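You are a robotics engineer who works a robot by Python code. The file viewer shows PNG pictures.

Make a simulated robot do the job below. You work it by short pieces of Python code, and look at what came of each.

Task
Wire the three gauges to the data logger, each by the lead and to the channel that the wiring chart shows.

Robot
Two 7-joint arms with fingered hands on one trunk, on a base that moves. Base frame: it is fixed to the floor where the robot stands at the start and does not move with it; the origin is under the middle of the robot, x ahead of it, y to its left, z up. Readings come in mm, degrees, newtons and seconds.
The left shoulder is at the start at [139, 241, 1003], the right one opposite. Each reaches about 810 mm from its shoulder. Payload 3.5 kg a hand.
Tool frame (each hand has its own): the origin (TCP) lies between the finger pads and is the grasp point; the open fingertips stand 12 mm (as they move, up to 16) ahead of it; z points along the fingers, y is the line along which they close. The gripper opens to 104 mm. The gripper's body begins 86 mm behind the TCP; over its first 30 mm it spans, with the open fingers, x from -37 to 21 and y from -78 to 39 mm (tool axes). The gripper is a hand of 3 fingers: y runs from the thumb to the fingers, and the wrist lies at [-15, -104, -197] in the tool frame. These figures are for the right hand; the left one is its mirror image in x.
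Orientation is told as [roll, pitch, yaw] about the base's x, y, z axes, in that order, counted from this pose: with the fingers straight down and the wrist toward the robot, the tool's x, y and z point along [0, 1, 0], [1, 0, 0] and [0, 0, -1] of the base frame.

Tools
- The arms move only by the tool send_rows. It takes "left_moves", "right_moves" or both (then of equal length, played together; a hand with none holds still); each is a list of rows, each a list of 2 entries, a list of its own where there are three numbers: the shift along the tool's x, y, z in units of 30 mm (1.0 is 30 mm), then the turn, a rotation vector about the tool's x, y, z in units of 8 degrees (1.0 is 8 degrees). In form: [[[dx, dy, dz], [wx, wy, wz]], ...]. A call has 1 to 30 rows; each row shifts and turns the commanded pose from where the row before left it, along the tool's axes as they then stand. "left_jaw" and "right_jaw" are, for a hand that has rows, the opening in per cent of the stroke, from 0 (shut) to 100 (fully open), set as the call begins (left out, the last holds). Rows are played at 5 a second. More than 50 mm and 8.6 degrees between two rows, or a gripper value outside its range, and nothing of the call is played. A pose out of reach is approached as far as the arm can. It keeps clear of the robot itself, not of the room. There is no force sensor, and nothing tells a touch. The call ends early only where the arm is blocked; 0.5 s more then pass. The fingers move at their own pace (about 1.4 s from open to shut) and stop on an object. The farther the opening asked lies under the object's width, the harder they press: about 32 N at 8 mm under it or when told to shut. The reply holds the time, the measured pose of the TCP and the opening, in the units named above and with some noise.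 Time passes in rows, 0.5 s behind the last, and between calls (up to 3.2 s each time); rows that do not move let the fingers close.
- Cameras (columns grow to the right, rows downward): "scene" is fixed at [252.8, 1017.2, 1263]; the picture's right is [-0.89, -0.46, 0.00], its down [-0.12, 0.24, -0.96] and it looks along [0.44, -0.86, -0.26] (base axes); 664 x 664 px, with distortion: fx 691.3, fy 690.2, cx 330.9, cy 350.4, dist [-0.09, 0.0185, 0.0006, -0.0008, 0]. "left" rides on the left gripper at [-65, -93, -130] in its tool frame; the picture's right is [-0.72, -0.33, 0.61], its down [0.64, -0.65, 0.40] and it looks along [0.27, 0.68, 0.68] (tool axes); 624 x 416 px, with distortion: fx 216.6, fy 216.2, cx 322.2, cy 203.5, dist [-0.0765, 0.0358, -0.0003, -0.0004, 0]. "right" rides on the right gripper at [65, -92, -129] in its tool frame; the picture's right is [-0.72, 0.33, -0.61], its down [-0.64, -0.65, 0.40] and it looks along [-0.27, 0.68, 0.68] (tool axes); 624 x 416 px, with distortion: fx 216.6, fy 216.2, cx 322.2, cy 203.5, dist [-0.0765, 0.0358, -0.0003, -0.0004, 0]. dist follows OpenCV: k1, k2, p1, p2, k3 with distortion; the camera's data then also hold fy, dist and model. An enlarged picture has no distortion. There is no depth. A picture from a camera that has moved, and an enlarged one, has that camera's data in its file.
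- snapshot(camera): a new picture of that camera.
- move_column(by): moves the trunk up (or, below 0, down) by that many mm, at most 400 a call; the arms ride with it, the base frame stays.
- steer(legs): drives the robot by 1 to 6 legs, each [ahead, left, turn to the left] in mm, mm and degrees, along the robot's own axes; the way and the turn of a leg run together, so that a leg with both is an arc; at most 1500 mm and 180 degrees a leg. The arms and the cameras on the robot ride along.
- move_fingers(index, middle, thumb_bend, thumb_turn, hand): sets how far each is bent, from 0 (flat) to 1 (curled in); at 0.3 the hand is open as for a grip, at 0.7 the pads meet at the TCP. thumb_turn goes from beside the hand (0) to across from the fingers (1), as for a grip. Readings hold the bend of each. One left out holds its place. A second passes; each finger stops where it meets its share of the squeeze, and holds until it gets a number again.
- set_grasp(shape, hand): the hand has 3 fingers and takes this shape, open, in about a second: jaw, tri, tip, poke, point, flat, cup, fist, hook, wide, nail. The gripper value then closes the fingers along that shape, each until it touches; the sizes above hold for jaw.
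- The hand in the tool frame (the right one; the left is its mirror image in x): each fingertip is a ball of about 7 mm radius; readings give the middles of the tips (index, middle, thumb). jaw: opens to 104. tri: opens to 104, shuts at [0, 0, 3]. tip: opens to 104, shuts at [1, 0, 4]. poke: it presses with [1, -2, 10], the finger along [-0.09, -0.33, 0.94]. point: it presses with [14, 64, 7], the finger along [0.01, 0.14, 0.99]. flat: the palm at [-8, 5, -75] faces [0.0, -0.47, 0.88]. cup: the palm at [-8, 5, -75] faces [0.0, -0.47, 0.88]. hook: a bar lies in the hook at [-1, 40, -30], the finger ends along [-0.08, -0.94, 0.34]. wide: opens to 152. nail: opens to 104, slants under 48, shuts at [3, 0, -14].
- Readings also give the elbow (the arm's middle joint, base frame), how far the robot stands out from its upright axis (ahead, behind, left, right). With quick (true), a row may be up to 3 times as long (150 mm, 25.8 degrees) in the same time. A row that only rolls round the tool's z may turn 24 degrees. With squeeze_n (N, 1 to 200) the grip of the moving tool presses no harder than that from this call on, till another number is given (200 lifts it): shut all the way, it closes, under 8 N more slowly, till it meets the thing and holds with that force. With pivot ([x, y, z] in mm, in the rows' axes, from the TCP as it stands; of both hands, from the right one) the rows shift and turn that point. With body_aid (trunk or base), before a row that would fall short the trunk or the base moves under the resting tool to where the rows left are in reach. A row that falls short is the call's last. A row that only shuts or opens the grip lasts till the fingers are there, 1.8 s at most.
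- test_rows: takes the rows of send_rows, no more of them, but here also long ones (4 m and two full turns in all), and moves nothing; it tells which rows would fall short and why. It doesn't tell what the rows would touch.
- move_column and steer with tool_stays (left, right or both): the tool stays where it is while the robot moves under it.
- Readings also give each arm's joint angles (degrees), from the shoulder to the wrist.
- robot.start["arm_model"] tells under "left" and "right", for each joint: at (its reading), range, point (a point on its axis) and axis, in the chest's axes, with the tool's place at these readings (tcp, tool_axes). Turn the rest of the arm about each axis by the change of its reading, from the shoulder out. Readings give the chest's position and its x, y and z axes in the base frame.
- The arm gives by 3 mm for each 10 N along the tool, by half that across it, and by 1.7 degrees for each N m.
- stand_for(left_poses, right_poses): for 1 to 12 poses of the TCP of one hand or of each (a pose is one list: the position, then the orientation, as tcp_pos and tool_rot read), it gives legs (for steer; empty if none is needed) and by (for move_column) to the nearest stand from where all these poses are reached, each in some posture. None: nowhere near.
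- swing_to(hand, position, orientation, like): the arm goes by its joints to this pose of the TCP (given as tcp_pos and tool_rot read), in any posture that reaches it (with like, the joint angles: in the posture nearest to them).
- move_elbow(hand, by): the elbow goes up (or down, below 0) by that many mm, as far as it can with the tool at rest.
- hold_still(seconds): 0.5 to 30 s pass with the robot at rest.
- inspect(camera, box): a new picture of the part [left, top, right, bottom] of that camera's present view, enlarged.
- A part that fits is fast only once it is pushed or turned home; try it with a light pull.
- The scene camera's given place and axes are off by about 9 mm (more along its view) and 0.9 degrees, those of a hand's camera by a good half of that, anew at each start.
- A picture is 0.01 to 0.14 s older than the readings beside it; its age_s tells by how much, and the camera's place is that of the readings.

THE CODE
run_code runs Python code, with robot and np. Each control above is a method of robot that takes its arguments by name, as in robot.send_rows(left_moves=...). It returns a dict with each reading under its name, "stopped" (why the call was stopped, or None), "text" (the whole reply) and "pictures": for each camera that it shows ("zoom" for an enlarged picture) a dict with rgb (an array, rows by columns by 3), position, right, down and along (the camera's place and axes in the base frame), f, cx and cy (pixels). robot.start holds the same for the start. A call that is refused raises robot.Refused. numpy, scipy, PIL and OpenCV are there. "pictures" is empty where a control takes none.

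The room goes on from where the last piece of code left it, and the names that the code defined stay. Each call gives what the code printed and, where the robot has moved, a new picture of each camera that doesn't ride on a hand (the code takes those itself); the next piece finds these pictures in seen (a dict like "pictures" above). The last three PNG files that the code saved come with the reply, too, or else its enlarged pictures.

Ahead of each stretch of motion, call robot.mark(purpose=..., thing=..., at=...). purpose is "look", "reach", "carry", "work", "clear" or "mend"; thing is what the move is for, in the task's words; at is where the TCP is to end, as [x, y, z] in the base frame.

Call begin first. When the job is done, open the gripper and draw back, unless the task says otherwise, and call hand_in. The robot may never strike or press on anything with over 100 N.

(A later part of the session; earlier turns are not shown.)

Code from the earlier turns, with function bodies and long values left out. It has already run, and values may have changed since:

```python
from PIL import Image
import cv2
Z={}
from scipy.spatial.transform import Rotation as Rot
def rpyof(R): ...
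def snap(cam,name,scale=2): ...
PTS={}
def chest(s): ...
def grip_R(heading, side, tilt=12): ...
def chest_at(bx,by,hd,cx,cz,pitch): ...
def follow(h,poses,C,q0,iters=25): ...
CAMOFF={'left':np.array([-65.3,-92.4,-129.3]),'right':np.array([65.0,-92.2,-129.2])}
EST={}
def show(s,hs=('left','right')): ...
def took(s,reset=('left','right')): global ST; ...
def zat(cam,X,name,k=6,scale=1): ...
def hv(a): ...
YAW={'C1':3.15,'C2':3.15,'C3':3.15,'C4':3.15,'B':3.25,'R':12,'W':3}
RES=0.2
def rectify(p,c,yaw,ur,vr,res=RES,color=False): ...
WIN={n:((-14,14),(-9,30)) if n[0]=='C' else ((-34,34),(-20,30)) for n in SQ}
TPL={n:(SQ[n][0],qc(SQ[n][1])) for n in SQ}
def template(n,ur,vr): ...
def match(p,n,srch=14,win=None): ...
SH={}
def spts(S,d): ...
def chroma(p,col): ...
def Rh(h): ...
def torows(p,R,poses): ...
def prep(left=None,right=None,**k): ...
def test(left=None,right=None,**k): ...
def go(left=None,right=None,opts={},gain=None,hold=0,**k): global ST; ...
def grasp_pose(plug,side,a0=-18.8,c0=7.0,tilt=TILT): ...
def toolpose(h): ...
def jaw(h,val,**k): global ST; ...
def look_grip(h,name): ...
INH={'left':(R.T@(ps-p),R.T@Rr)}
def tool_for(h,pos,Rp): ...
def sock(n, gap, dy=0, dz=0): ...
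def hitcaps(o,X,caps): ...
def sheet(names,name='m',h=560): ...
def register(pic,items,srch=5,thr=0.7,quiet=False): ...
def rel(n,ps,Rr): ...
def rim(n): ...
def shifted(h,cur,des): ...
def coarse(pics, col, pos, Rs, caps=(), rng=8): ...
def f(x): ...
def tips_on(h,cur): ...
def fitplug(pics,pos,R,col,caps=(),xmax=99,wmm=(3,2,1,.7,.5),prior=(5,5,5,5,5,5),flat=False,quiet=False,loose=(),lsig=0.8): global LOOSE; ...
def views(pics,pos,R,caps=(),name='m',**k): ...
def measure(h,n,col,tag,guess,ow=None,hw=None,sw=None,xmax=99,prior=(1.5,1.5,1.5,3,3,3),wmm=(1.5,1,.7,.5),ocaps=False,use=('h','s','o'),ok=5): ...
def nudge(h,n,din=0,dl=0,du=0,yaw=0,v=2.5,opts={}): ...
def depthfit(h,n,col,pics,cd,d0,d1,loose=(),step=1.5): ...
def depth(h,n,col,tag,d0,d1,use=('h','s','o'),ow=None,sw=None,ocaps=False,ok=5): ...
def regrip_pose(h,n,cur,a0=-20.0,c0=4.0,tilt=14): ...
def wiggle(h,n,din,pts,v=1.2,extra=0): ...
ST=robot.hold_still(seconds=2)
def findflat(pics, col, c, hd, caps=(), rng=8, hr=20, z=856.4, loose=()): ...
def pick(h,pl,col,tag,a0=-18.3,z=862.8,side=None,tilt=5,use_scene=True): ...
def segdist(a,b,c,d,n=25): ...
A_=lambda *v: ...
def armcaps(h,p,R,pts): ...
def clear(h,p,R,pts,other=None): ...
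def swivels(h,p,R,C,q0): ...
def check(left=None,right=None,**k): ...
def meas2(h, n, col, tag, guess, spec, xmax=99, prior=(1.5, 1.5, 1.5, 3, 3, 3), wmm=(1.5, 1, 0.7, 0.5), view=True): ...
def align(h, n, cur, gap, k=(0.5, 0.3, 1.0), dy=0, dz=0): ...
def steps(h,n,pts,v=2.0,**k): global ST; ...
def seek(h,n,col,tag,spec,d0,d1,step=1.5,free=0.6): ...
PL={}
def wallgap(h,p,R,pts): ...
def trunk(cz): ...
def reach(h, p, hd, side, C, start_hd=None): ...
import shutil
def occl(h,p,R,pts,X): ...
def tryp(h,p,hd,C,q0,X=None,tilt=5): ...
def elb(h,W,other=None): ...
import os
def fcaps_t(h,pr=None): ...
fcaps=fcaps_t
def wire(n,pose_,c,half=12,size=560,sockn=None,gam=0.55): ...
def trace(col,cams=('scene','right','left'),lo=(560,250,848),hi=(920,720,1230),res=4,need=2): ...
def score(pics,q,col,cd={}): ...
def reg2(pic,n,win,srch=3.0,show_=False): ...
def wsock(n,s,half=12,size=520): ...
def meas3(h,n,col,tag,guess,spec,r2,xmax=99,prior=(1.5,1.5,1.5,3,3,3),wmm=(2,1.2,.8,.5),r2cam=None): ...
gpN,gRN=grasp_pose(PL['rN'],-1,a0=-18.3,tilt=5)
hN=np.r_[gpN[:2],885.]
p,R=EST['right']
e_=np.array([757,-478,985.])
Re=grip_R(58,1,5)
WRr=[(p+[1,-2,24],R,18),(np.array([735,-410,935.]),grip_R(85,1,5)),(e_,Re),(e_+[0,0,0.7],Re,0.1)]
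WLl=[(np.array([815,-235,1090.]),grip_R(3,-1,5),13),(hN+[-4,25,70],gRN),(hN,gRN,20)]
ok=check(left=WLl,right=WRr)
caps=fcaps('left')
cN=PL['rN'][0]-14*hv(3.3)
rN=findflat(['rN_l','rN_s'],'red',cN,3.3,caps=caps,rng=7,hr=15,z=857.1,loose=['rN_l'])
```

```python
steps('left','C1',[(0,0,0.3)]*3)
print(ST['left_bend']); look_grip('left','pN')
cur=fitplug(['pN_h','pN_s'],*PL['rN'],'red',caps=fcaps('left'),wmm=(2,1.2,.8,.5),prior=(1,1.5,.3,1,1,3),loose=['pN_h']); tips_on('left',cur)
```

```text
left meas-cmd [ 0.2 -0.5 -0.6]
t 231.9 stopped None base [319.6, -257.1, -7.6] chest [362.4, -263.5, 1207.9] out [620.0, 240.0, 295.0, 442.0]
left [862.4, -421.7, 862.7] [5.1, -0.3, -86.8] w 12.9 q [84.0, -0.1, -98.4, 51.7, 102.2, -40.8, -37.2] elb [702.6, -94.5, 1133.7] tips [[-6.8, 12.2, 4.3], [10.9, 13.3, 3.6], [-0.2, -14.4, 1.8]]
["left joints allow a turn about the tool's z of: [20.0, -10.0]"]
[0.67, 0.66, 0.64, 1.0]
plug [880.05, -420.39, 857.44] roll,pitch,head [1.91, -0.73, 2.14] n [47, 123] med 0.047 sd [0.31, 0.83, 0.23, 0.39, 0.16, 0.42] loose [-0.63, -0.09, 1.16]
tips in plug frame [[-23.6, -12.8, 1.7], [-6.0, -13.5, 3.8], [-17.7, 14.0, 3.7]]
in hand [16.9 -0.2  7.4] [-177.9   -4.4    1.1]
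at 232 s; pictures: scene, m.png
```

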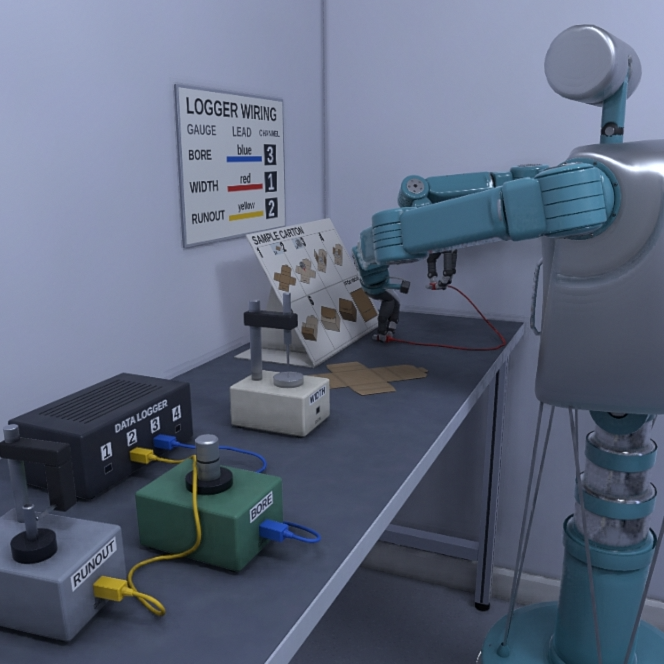

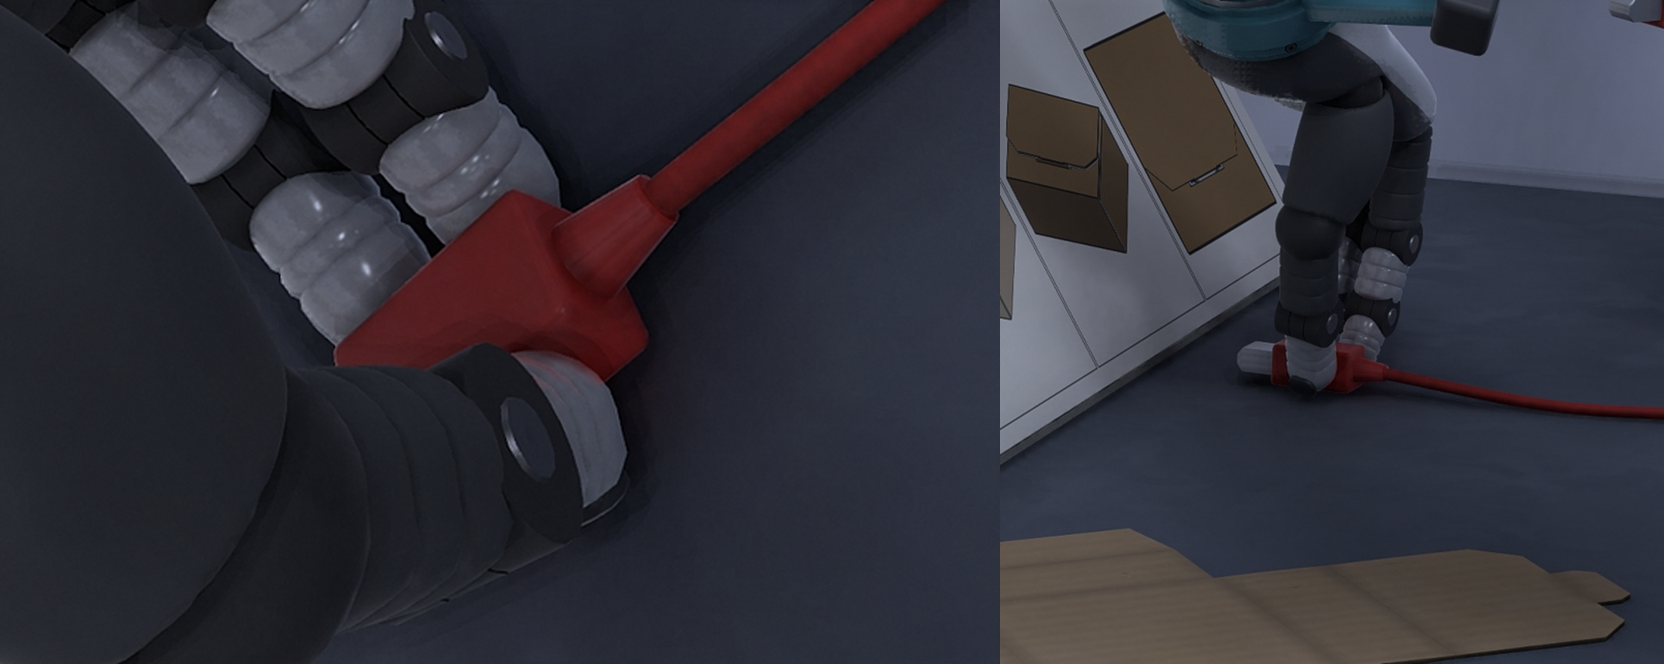

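```python
qr=[90,30,-90,100,110,-60,-40]; ql=[90,30,-90,80,110,-55,-30]
for bx,by in((300,220),(300,270),(300,320)):
    C=chest_at(bx,by,-2,44,1208,7.15); print('base',bx,by)
    print(tryp('right',sock('W',0)[0]-18*hv(4.1)+[0,0,6],4.1,C,qr,PTS['W']))
    print(tryp('left',(765,320,1020),4,C,ql,PTS['W']))
    print(tryp('left',sock('C1',0)[0]-18*hv(3.26)+[0,0,6],3.26,C,ql,PTS['C1']))
    print(tryp('right',(905,240,1040),3,C,qr,PTS['C1']))
p,R=EST['right']; pl,Rl=EST['left']
WRr=[(np.array([745,-430,1100.]),grip_R(50,1,5))]
WLl=[(pl+[-3,2,25],Rl,16),(np.array([825,-330,980.]),grip_R(5,-1,5)),(np.array([745,-180,1100.]),grip_R(8,-1,5))]
print(elb('right',WRr)); print(check(left=WLl,right=WRr,v=32))
```

```text
base 300 220
r [715, 120, 888] hd4 e0 m35 q[68, 43, -76, 109, 87, -58, -40] elb[562, -214, 1094] clr(33, 'wrist', 'Wframe') occl(55, 'palm')
l [765, 320, 1020] hd4 e0 m35 q[85, 47, -73, 109, 97, -65, -27] elb[602, 652, 1168] clr(128, 'thumb', 'Bpost') occl(46, 'upper')
l [854, 431, 888] hd3 e0 m47 q[67, 44, -63, 75, 99, -68, -67] elb[588, 643, 1099] clr(40, 'fore', 'Rframe') occl(13, 'upper')
r [905, 240, 1040] hd3 e0 m17 q[94, -6, -64, 29, 97, -79, -66] elb[655, 22, 1203] clr(75, 'thumb', 'Wframe') occl(275, 'palm')
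base 300 270
r [715, 120, 888] hd4 e0 m35 q[66, 50, -73, 109, 92, -58, -48] elb[535, -193, 1102] clr(33, 'wrist', 'Wframe') occl(55, 'palm')
l [765, 320, 1020] hd4 e0 m37 q[87, 39, -75, 107, 92, -64, -21] elb[627, 668, 1168] clr(128, 'thumb', 'Bpost') occl(45, 'upper')
l [854, 431, 888] hd3 e0 m50 q[68, 40, -65, 77, 96, -65, -60] elb[602, 672, 1096] clr(36, 'fore', 'Rframe') occl(-9, 'upper')
r [905, 240, 1040] hd3 e0 m27 q[92, 4, -65, 40, 98, -80, -64] elb[658, 19, 1192] clr(75, 'thumb', 'Wframe') occl(275, 'palm')
base 300 320
r [715, 120, 888] hd4 e0 m36 q[64, 57, -71, 108, 98, -60, -58] elb[509, -166, 1111] clr(33, 'wrist', 'Wframe') occl(55, 'palm')
l [765, 320, 1020] hd4 e0 m41 q[88, 31, -76, 103, 89, -63, -15] elb[648, 678, 1170] clr(128, 'thumb', 'Bpost') occl(40, 'upper')
l [854, 431, 888] hd3 e0 m52 q[70, 34, -68, 77, 93, -63, -54] elb[617, 697, 1094] clr(34, 'fore', 'Rframe') occl(-14, 'upper')
r [905, 240, 1040] hd3 e0 m33 q[91, 12, -65, 46, 100, -82, -65] elb[654, 30, 1187] clr(75, 'thumb', 'Wframe') occl(275, 'palm')
([-672, -672, -669, -666, -664], [18, 18, 17, 17, 16])
{'left': (37, 'fing', 'board5', 0), 'right': (181, 'thumb', 'board5', 0), 'both': (55, 'palm', 'thumb', 1)}
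left err 0.0 marg 22 elbz 1136 j4min 54 [104.  56. -79. 122. 102. -65.  -8.] elbow [ 634.2  178.7 1233.2]
right err 0.0 marg 15 elbz 1205 j4min 75 [ 103.   29.  -81.   80.  131. -100.  -91.] elbow [ 605.8 -663.4 1236.2]
rows 14 every row is in reach
left 
True
at 232 s; pictures: scene
```

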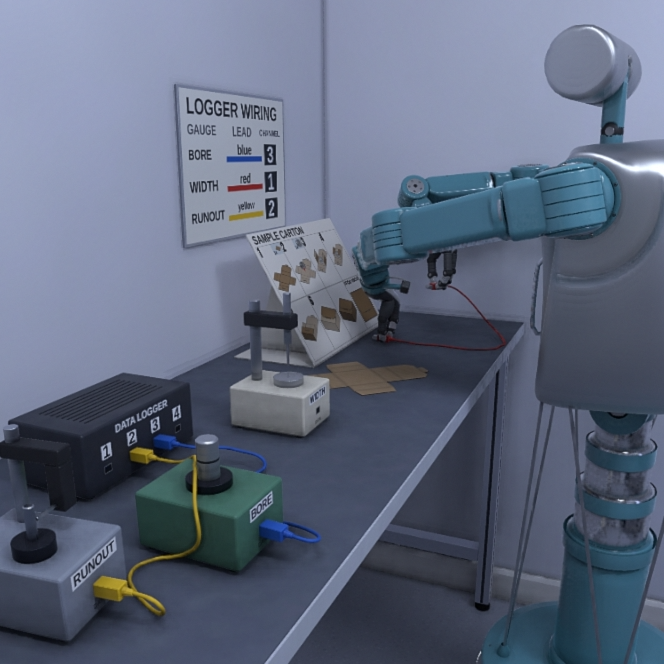

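```python
robot.mark(purpose='carry',thing='red lead',at=[745,-180,1100])
r=go(left=WLl,right=WRr,v=32)
a=zat('scene',np.array([720,-300,990.]),'now_s',3,0); c=snap('right','now_r',0); sheet(['now_s','now_r'],'now',660)
for h in('right','left'):
    look_grip(h,'g'+h); shutil.copy('m.png','m'+h+'.png')
    p,R=toolpose(h); g=(p+R@INH[h][0],R@INH[h][1])
    c_=fitplug(['g'+h+'_h','g'+h+'_s'],*g,'red',caps=fcaps(h),wmm=(2,1.2,.8,.5),prior=(1.5,1.5,1.5,4,4,4),loose=['g'+h+'_h']); tips_on(h,c_)
os.remove('m.png')
```

```text
left meas-cmd [ 0.5 -0.1 -1.7] [-0.2 -0.1  0.1]
right meas-cmd [-1.  -2.7  0.2] [ 0.1  0.1 -0.1]
t 235.2 stopped None base [319.6, -257.1, -7.6] chest [359.9, -262.1, 1213.2] out [594.0, 240.0, 539.0, 432.0]
left [745.5, -180.1, 1098.3] [4.9, -0.2, -82.1] w 14.7 q [116.8, 56.3, -95.9, 122.2, 106.5, -55.8, -10.9] elb [622.1, 184.5, 1273.1] tips [[-6.8, 12.2, 4.3], [11.3, 13.6, 3.7], [-1.9, -14.9, 2.4]]
right [744.0, -432.7, 1100.2] [-4.9, 0.1, 140.1] w 11.5 q [107.6, 30.0, -89.8, 79.6, 135.6, -96.3, -94.9] elb [601.4, -665.7, 1261.6] tips [[5.7, 13.0, 4.4], [-11.1, 12.5, 3.7], [0.3, -14.9, 2.9]]
["left joints allow a turn about the tool's z of: [170.0, -200.0]", "right joints allow a turn about the tool's z of: [280.0, -90.0]"]
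plug [752.91, -417.77, 1096.4] roll,pitch,head [-5.61, -0.95, 52.66] n [42, 115] med 0.16 sd [0.57, 0.92, 0.19, 0.58, 0.26, 0.46] loose [2.32, 0.14, 0.28]
tips in plug frame [[-21.4, 11.8, 0.6], [-4.8, 10.4, 2.3], [-17.4, -16.4, -0.2]]
in hand [-16.2   2.2   5.4] [174.7  -3.9 177.4]
plug [763.38, -176.81, 1093.8] roll,pitch,head [0.8, -5.32, 8.86] n [43, 107] med 0.045 sd [0.29, 1.01, 0.11, 0.46, 0.18, 0.46] loose [0.03, 0.39, 0.53]
tips in plug frame [[-24.4, -12.3, 2.5], [-6.3, -14.0, 3.0], [-19.0, 14.7, 3.9]]
in hand [17.4 -0.6  6.4] [-178.9    0.4   -0.9]
at 235 s; pictures: scene, now.png, mright.png, mleft.png
```

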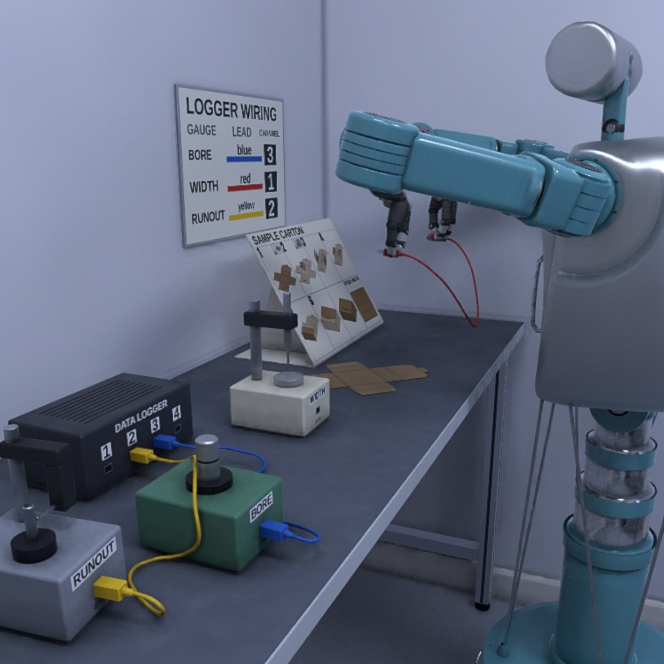

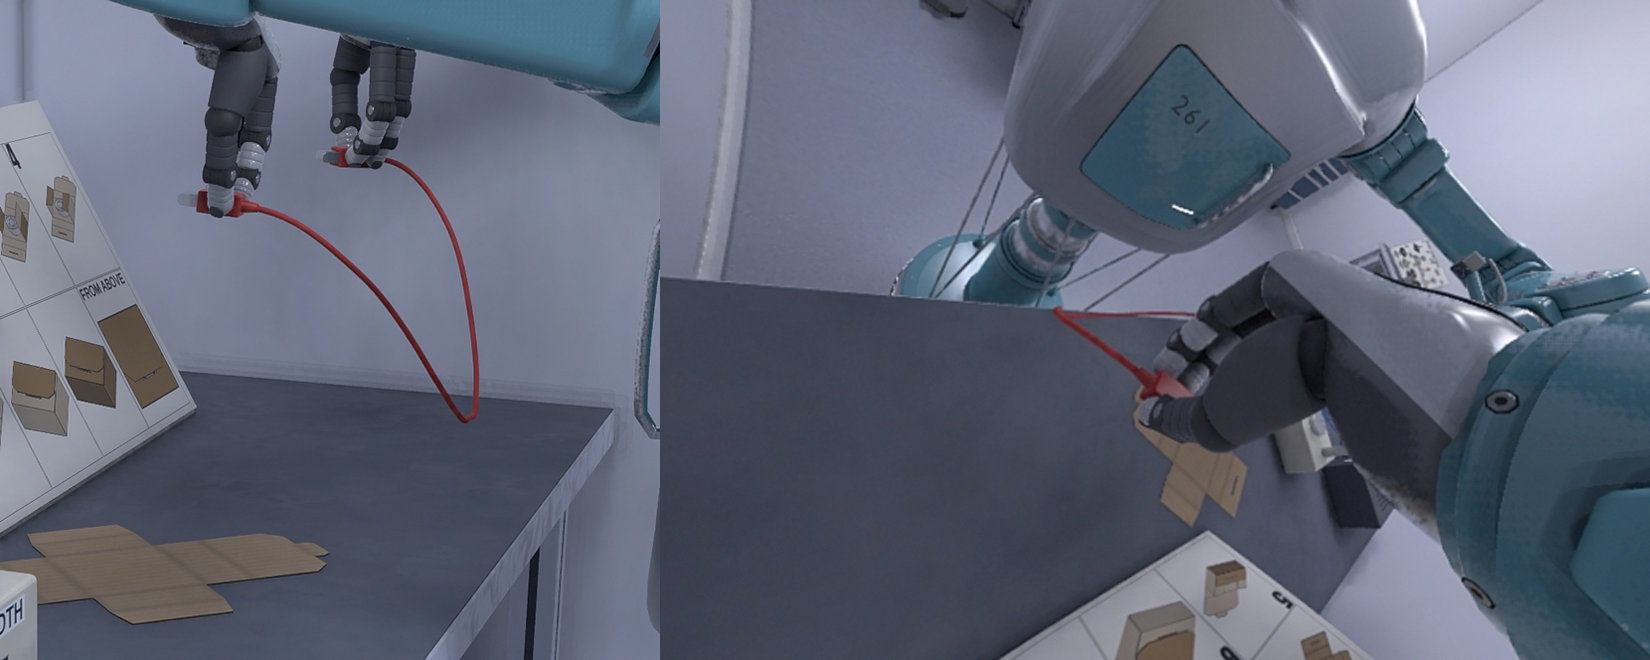

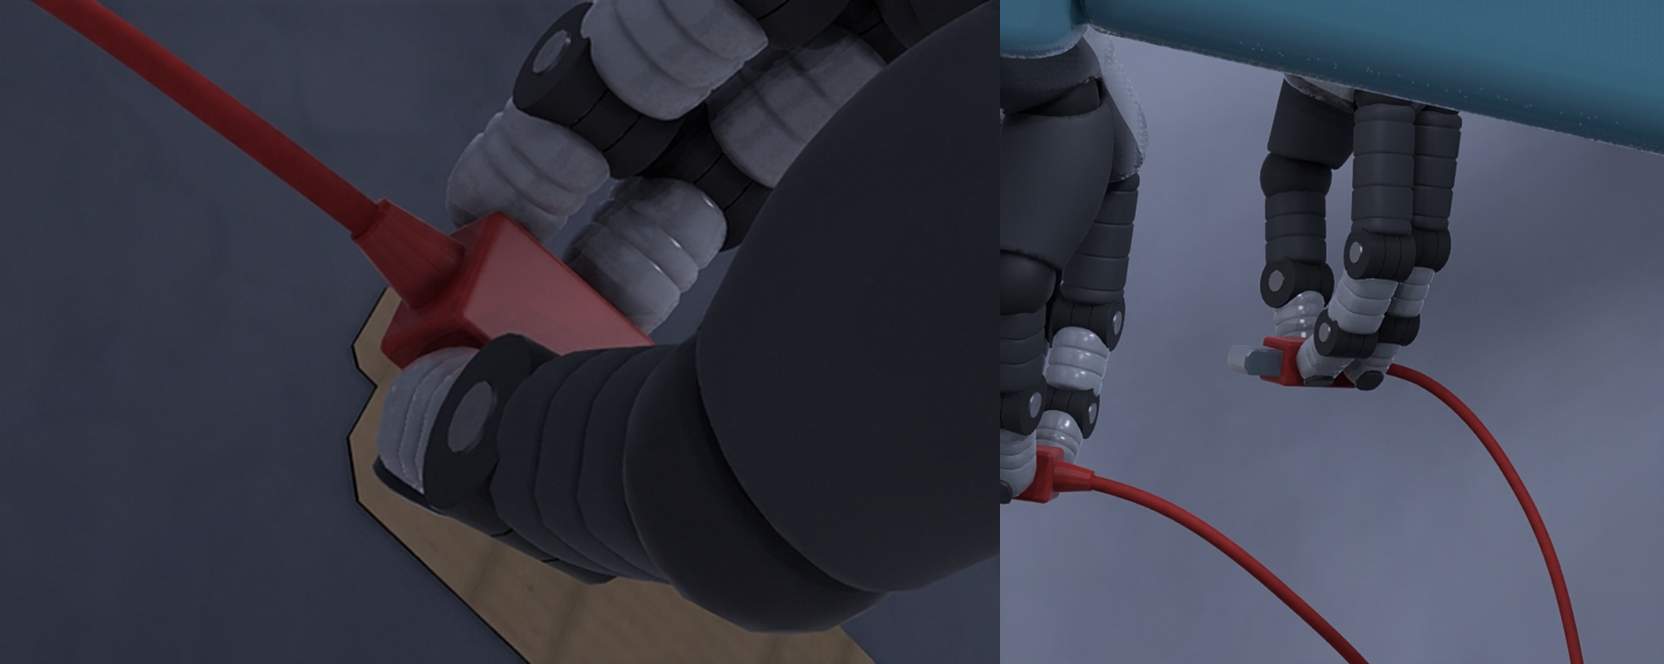

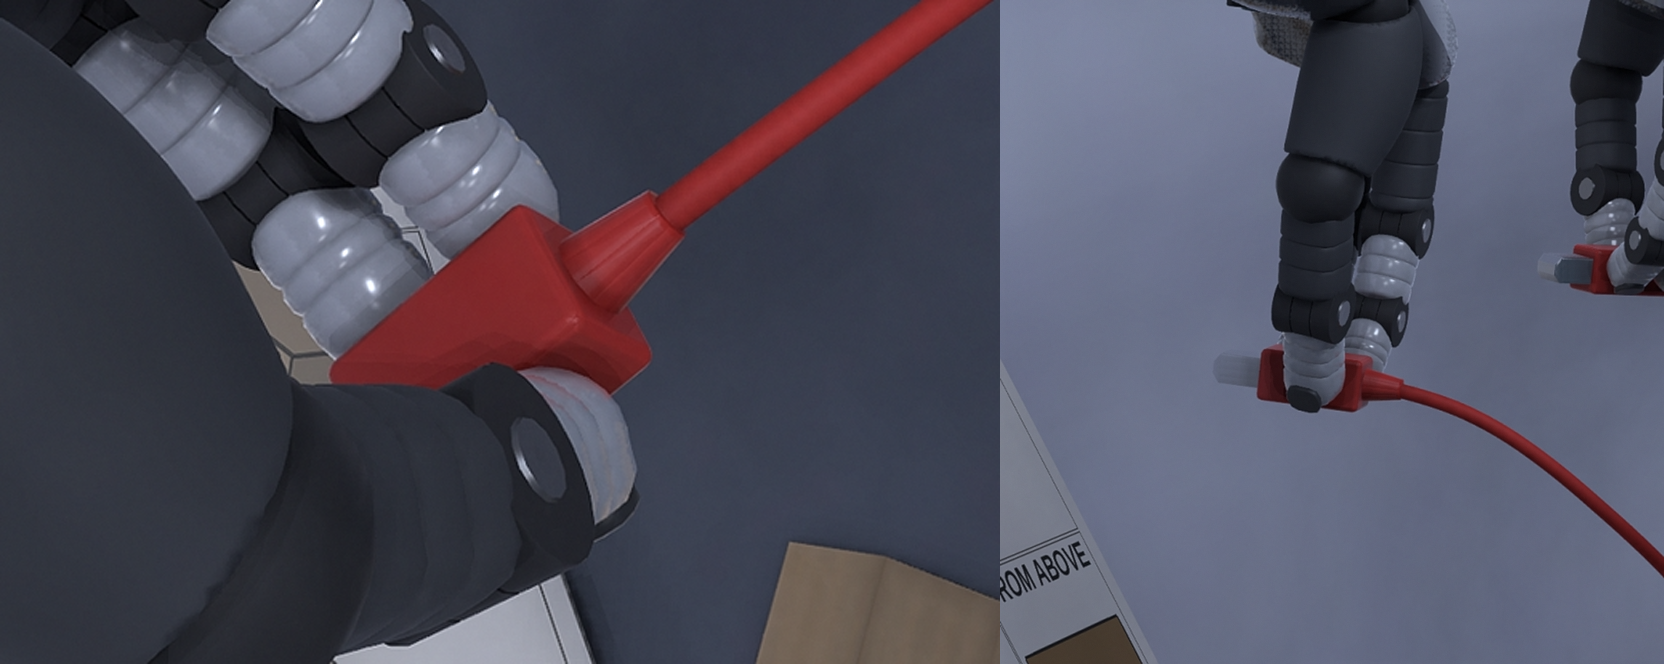

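```python
robot.mark(purpose='carry',thing='red lead',at=[740,100,1100])
r=took(robot.steer(legs=[[-60,482,5.6]])); show(r)
INH['right']=(np.array([-17.6,-0.5,6.3]),Rot.from_euler('xyz',[178,-4.0,178.5],degrees=True).as_matrix())
tp,tR=tool_for('right',*sock('W',9)); print(tp,rpyof(tR))
WRr=[(np.array([712,112,1030.]),grip_R(20,1,5)),(tp+[-8,0,35],tR),(tp,tR,14)]
WLl=[(np.array([745,335,1060.]),grip_R(10,-1,5)),(np.array([765,325,1005.]),grip_R(6,-1,5))]
print(check(left=WLl,right=WRr,v=32))
PS,_=prep(WLl,WRr,v=32)
O=follow('left',PS['left'],chest(ST),ST['left_joint angles'],10); print(occl('left',*PS['left'][-1],O[-1][3],PTS['W']))
oc=PS['left'][-1][0]+PS['left'][-1][1]@CAMOFF['left']; print(oc, Rh(YAW['W']).T@(oc-PTS['W']))
c=snap('right','now_r',0); l=snap('left','now_l',0); sheet(['now_r','now_l'],'now',600)
```

```text
t 238.9 stopped None base [300.4, 227.8, -2.4] chest [345.2, 226.8, 1212.9] out [594.0, 240.0, 539.0, 432.0]
left [718.7, 344.9, 1098.0] [4.9, -0.1, -76.7] w 9.7 q [116.8, 56.2, -95.9, 122.1, 106.5, -55.8, -10.7] elb [564.8, 694.0, 1271.5] tips [[-6.8, 12.2, 4.3], [11.1, 12.0, 3.2], [-0.2, -16.7, 4.1]]
right [741.6, 93.5, 1101.5] [-4.9, -0.1, 145.5] w 12.2 q [107.6, 30.1, -89.8, 79.6, 135.5, -96.3, -94.9] elb [619.1, -153.5, 1261.1] tips [[5.7, 13.0, 4.4], [-11.1, 12.5, 3.7], [0.1, -15.8, 3.1]]
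[705.7 120.6 887.1] [-3.9 -2.1 92.6]
{'left': (117, 'thumb', 'Bpost', 11), 'right': (42, 'wrist', 'Wframe', 12), 'both': (131, 'fing', 'fing', 6)}
left err 0.0 marg 22 elbz 1198 j4min 110 [ 93.  49. -87. 110.  98. -55. -25.] elbow [ 602.6  665.3 1198.2]
right err 0.0 marg 22 elbz 1137 j4min 83 [ 78.  46. -92. 110.  94. -46. -41.] elbow [ 564.1 -221.4 1136.9]
rows 13 every row is in reach
left 
True
(63, 'upper')
[ 679.4  408.9 1128.1] [-45.5 290.2 246.1]
at 239 s; pictures: scene, now.png
```

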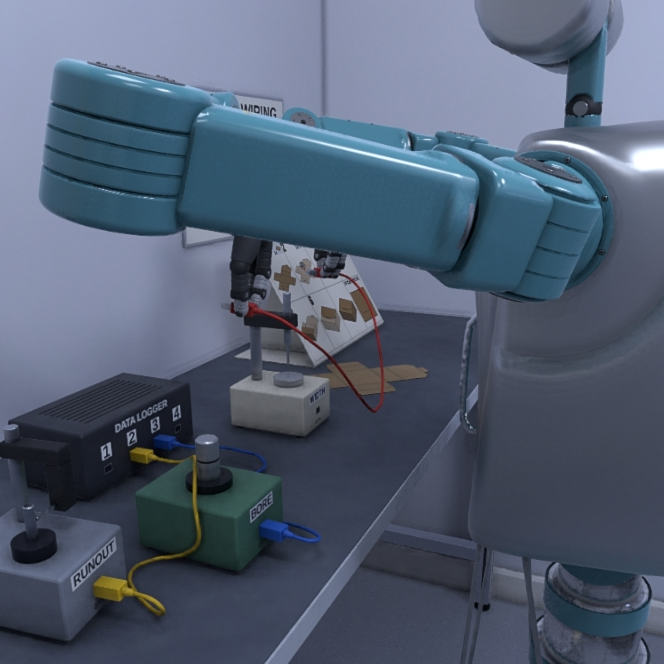

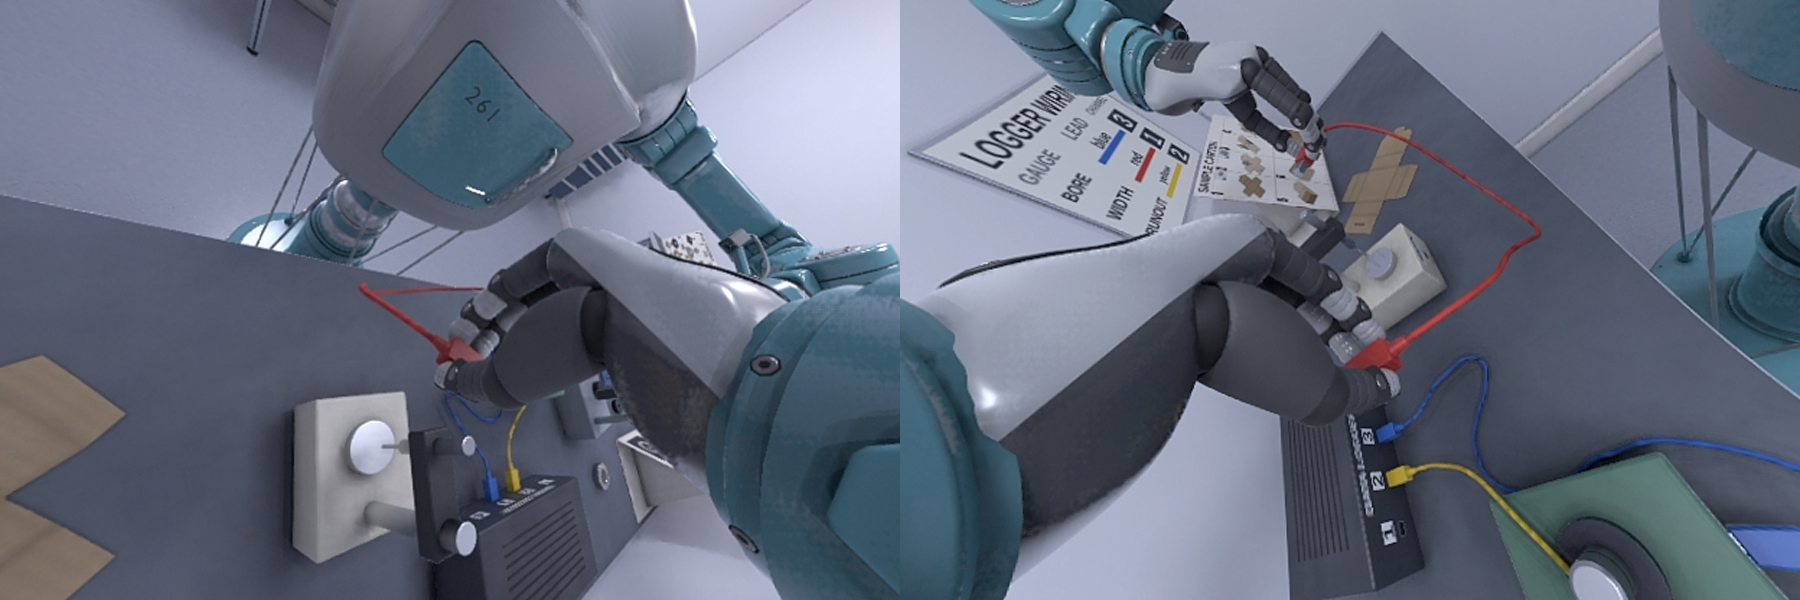

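```python
robot.mark(purpose='carry',thing='red lead: plug to the WIDTH gauge',at=[706,121,887])
WLl=[(np.array([750,348,1065.]),grip_R(10,-1,5)),(np.array([772,345,1010.]),grip_R(6,-1,5))]
r=go(left=WLl,right=WRr,v=32)
c=snap('right','now_r',0); l=snap('left','now_l',0); sheet(['now_r','now_l'],'now',600)
p,R=toolpose('right'); g=(p+R@INH['right'][0],R@INH['right'][1]); rel('W',*g); print(WIN['W'],TPL['W'])
zat('right',g[0]+[12,-15,8],'t_r',2.6,0); zat('scene',g[0]+[10,0,5],'t_s',6,0); zat('left',g[0]+[10,0,5],'t_l',6,0); sheet(['t_r','t_s','t_l'],'m',480)
shutil.copy('m.png','m0.png'); look_grip('left','gl')
```

```text
left meas-cmd [ 0.1  0.2 -1.3] [0.2 0.2 0. ]
right meas-cmd [ 1.6  2.2 -0.5] [ 0.2 -0.1 -0.1]
t 242.3 stopped None base [300.4, 227.9, -2.4] chest [342.7, 227.2, 1215.9] out [509.0, 240.0, 523.0, 500.0]
left [772.1, 345.2, 1008.7] [5.2, 0.2, -84.0] w 9.7 q [102.7, 50.6, -98.6, 108.4, 105.9, -49.9, -31.6] elb [591.3, 672.8, 1229.2] tips [[-6.8, 12.2, 4.3], [11.1, 12.0, 3.2], [-0.2, -16.7, 4.1]]
right [707.3, 122.8, 886.6] [-4.1, -1.9, 92.7] w 12.3 q [92.2, 43.8, -109.9, 109.1, 102.9, -34.8, -44.0] elb [581.8, -215.6, 1184.3] tips [[6.4, 11.8, 3.7], [-11.1, 12.5, 3.7], [0.1, -15.8, 3.1]]
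["left joints allow a turn about the tool's z of: [160.0, -170.0]", "right joints allow a turn about the tool's z of: [10.0, -170.0]"]
tip rel. socket (in,left,up) [-8.23, 1.6, -0.15] roll,pitch(down+),yaw [-0.21, -0.15, 0.06]
((-34, 34), (-20, 30)) ('s_width', array([513.4, 358.9]))
at 242 s; pictures: scene, now.png, m0.png, m.png
```

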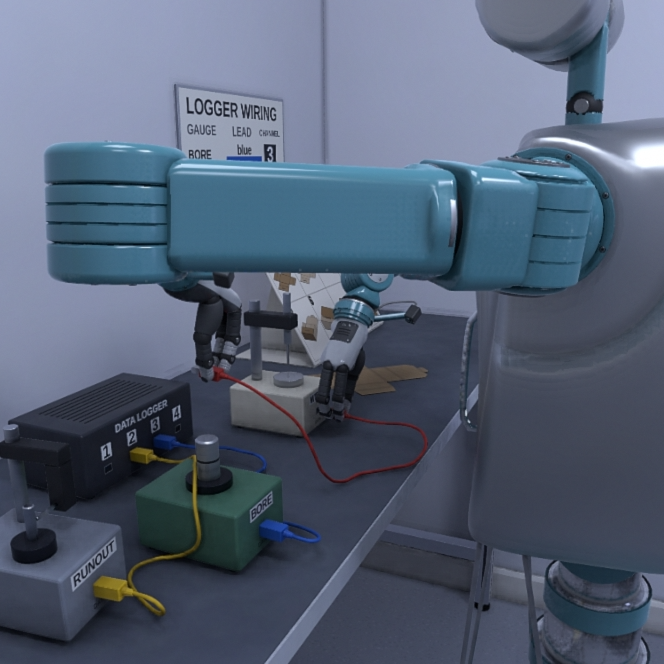

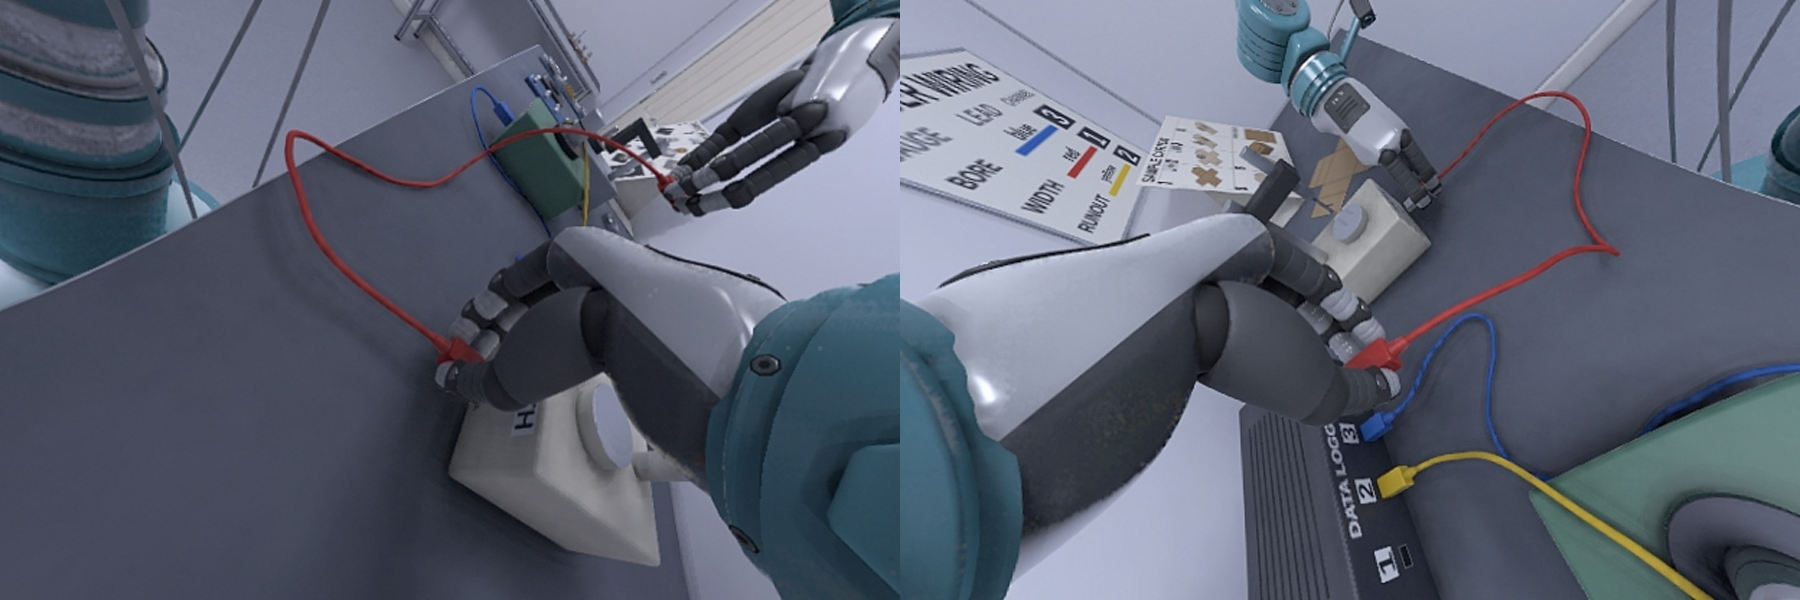

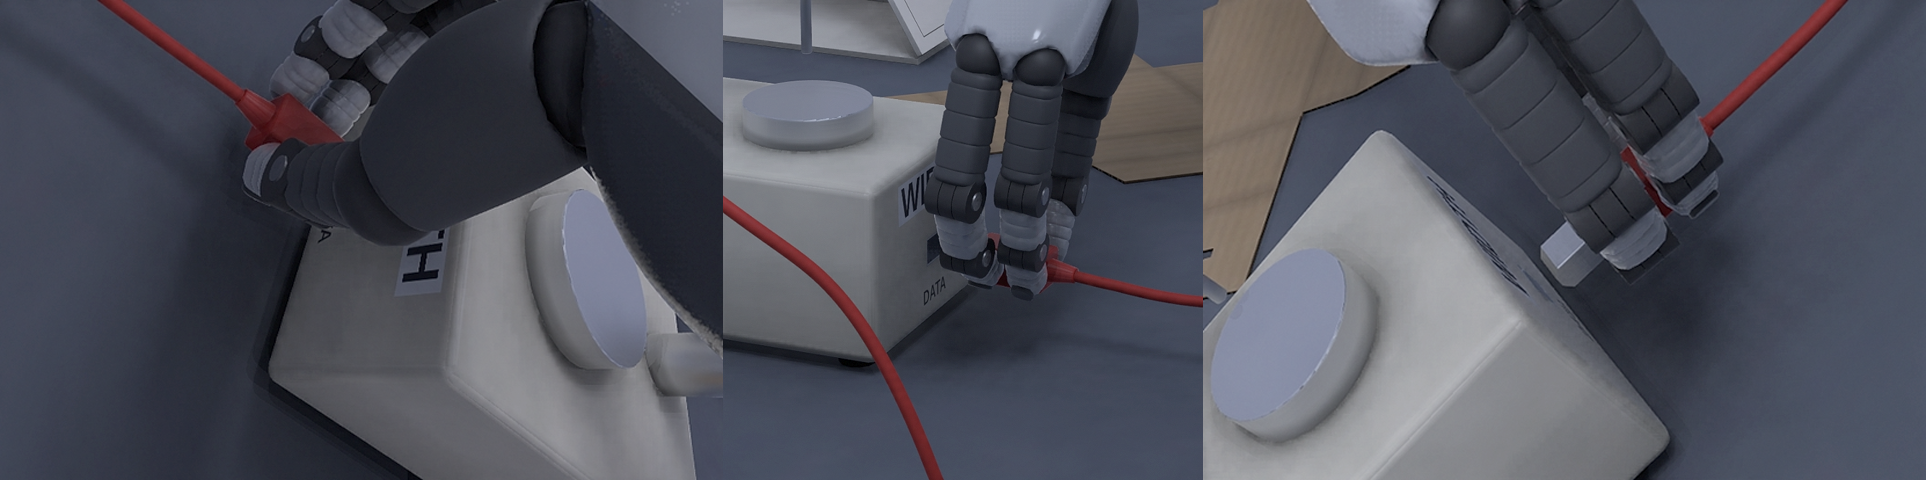

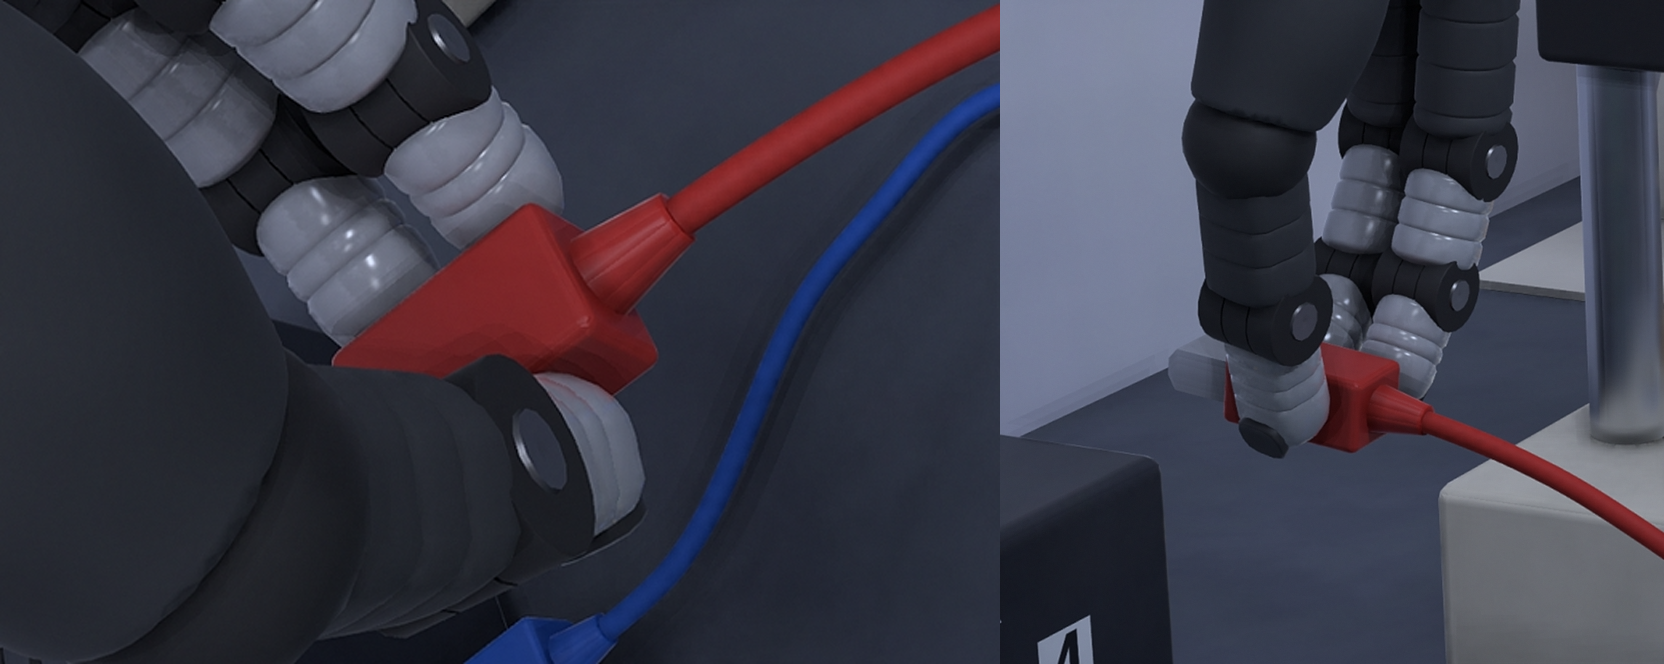

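```python
SPW=[('right',2.6,(12,-15,8),[('W',((12,32),(10,32)))]),('scene',6,(10,0,5),[('W',((-32,-12),(10,32))),('W',((-14,10),(-20,-9)))]),('left',6,(10,0,5),'r2')]
R2W=('W',((-34,34),(10,32)))
cur=meas3('right','W','red','wa',g,SPW,R2W,prior=(2,2,2,4,4,4),wmm=(3,2,1.2,.8,.5))
caps=fcaps('right'); P3=['wa_right','wa_scene','wa_left']
print('own loose'); q=fitplug(P3,*cur,'red',caps=caps,wmm=(1.2,.8,.5),prior=(2,2,2,3,3,3),loose=['wa_right'],lsig=3); rel('W',*q)
print('left loose'); q=fitplug(P3,*cur,'red',caps=caps,wmm=(1.2,.8,.5),prior=(2,2,2,3,3,3),loose=['wa_left'],lsig=3); rel('W',*q)
print('scene loose'); q=fitplug(P3,*cur,'red',caps=caps,wmm=(1.2,.8,.5),prior=(2,2,2,3,3,3),loose=['wa_scene'],lsig=3); rel('W',*q)
shutil.copy('m.png','m0.png'); Image.fromarray(np.hstack([wsock(n,'W',half=16) for n in P3])).save('m.png')
```

```text
reg wa_right W ((12, 32), (10, 32)) 0.94 [-1.5, -1.72]
 shot [0.96, 0.98, -0.39, -0.02, 0.01, -0.0]
 reg wa_scene W ((-32, -12), (10, 32)) 0.98 [0.26, -0.03]
 reg wa_scene W ((-14, 10), (-20, -9)) 0.92 [0.26, -0.09]
 shot [-0.03, 0.02, 0.01, -0.0, -0.0, -0.0]
 reg2 wa_left W 0.872 shift mm [-1.7 -0.3] [ 1.3  0.3 -0.1 -0.   0.1  0. ]
plug [727.16, 123.27, 881.79] roll,pitch,head [0.22, -3.15, 3.3] n [35, 26, 88] med 0.054 sd [0.05, 0.09, 0.08, 0.55, 0.27, 0.33] loose []
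tip rel. socket (in,left,up) [-5.4, 1.69, 0.5] roll,pitch(down+),yaw [0.22, -3.15, -0.83]
tips in plug frame [[-26.7, 12.2, 2.7], [-9.2, 12.7, 3.1], [-20.8, -15.5, 2.7]]
in hand [-20.4  -0.1   6.6] [178.4  -1.  179.3]
own loose
plug [727.18, 123.19, 881.72] roll,pitch,head [0.41, -3.03, 3.2] n [42, 26, 88] med 0.047 sd [0.05, 0.21, 0.16, 0.56, 0.27, 0.31] loose [-1.76, -1.31, 1.46]
tip rel. socket (in,left,up) [-5.39, 1.58, 0.4] roll,pitch(down+),yaw [0.41, -3.03, -0.93]
left loose
plug [726.85, 123.66, 881.1] roll,pitch,head [0.59, -1.23, 4.19] n [41, 42, 83] med 0.1 sd [0.11, 0.12, 0.09, 0.74, 0.33, 0.43] loose [0.43, -1.46, 0.05]
tip rel. socket (in,left,up) [-5.67, 2.3, -0.63] roll,pitch(down+),yaw [0.59, -1.23, 0.05]
scene loose
plug [727.18, 123.28, 881.78] roll,pitch,head [0.22, -3.2, 3.25] n [35, 26, 88] med 0.04 sd [0.05, 0.09, 0.08, 0.55, 0.29, 0.33] loose [-0.52, 0.8, 0.43]
tip rel. socket (in,left,up) [-5.39, 1.69, 0.5] roll,pitch(down+),yaw [0.22, -3.2, -0.89]
at 242 s; pictures: m0.png, m.png
```

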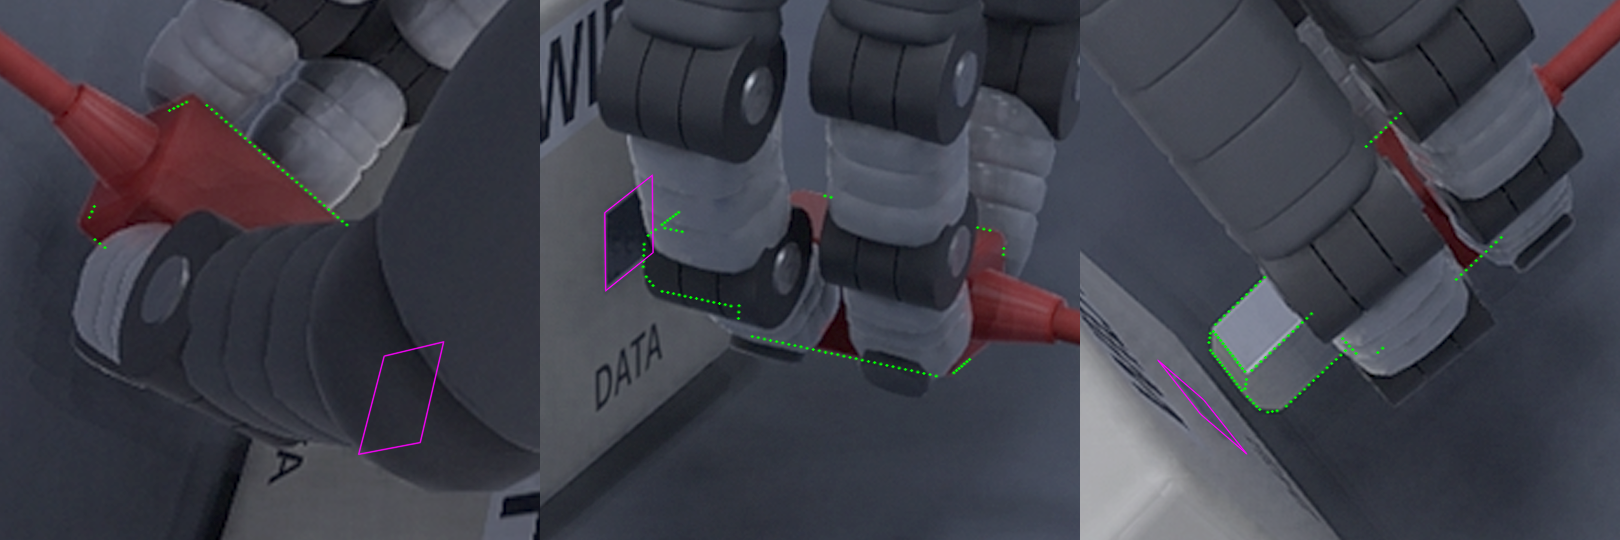

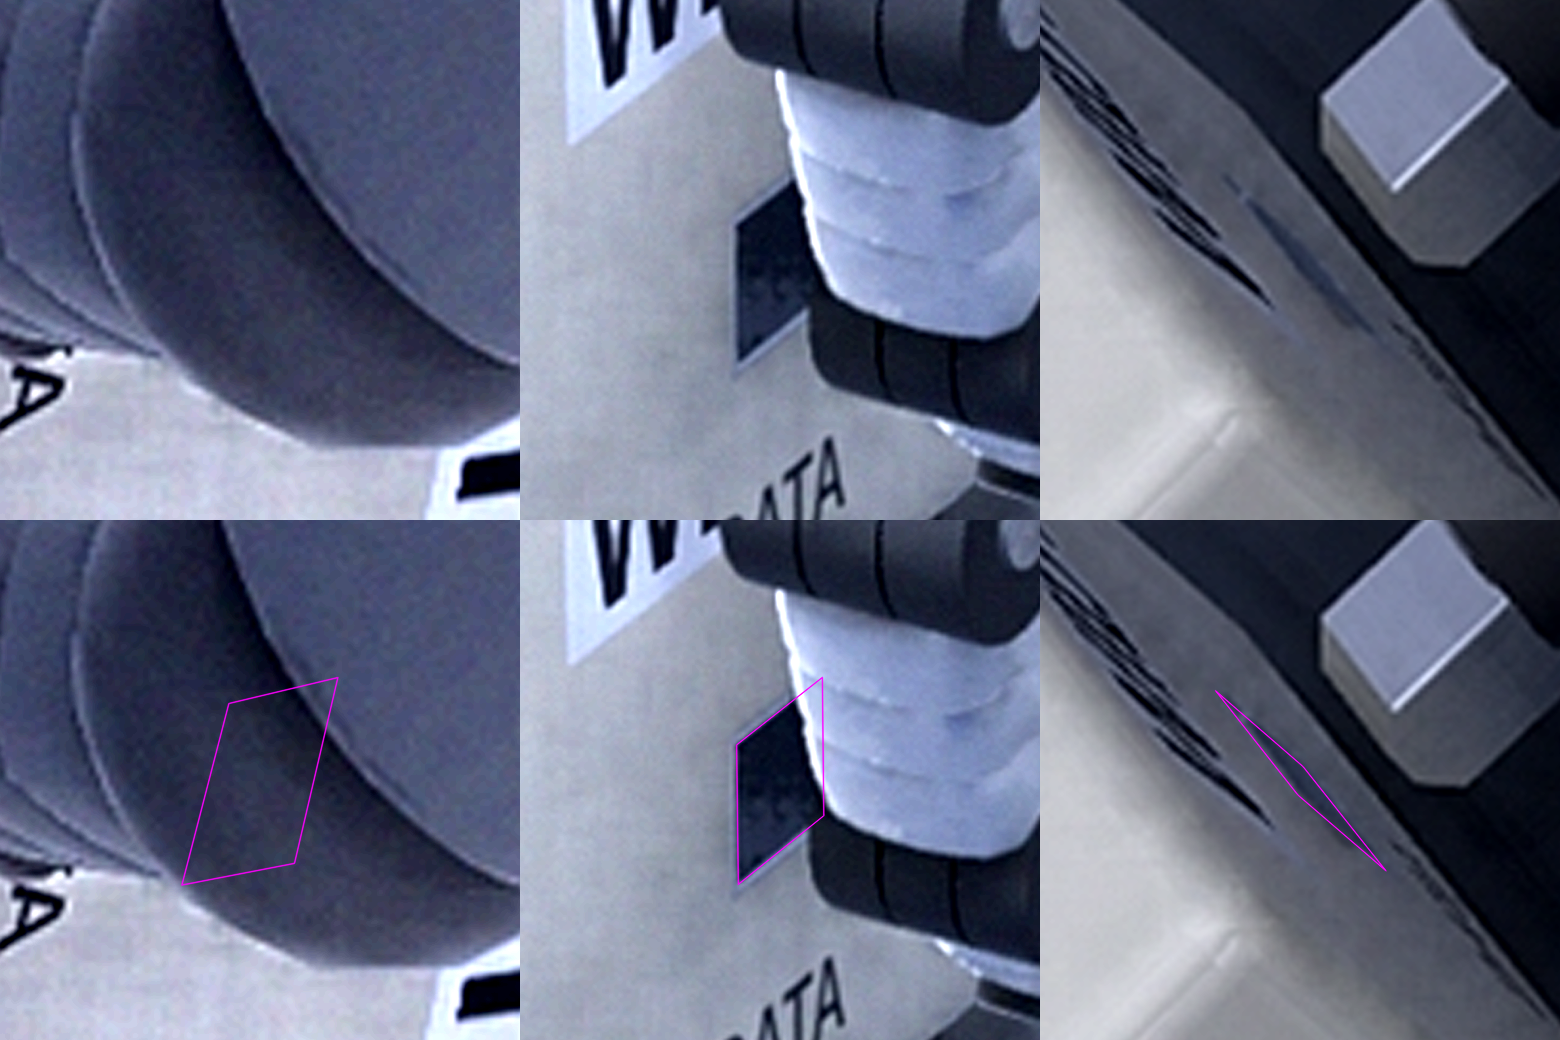

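```python
pr=Z['wa_right']; SH.pop(pr['shot'],None)
for win in (((12,32),(10,32)),((16,30),(10,30)),((4,13),(-19,-8))): print(win,match(pr,'W',4,win)[1:])
T=template('W',(-36,36),(-22,34)); A_r=rectify(pr,PTS['W'],YAW['W'],(-36,36),(-22,34))
Image.fromarray(cv2.resize(np.uint8(np.clip(np.hstack([T/T.max()*255,A_r/A_r.max()*255]),0,255)),None,fx=2,fy=2,interpolation=cv2.INTER_CUBIC)).save('m.png')
for win in (((-34,34),(10,32)),((-10,10),(-8,8)),((-14,14),(-20,-8))): reg2('wa_left','W',win)
# right edge of the label on the other gauges, for the scale
for n in('B','R','W'):
    T=template(n,(-45,45),(14,28)); prof=T.mean(0); u=np.arange(-45,45.01,RES); g_=np.gradient(cv2.GaussianBlur(np.percentile(T,90,axis=0)[None].astype(np.float32),(0,0),1.0)[0])
    print(n,'label edges',round(u[np.argmax(np.where(u<-15,g_,-9))],2),round(u[np.argmin(np.where(u>15,g_,9))],2))
```

```text
((12, 32), (10, 32)) (np.float32(0.9399258), (np.float64(-1.5), np.float64(-1.72)))
((16, 30), (10, 30)) (np.float32(0.94408673), (np.float64(-1.45), np.float64(-1.82)))
((4, 13), (-19, -8)) (np.float32(0.88483983), (np.float64(-1.95), np.float64(-2.78)))
 reg2 wa_left W 0.872 shift mm [-1.7 -0.3] [ 1.3  0.3 -0.1 -0.   0.1  0. ]
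 reg2 wa_left W 0.827 shift mm [-1.2  0.1] [ 0.9  0.  -0.1  0.   0.   0. ]
 reg2 wa_left W 0.865 shift mm [-1.5 -0.1] [ 1.1  0.1 -0.1 -0.   0.1  0. ]
B label edges -24.4 23.6
R label edges -36.4 35.8
W label edges -17.4 29.4
at 242 s; pictures: m.png
```

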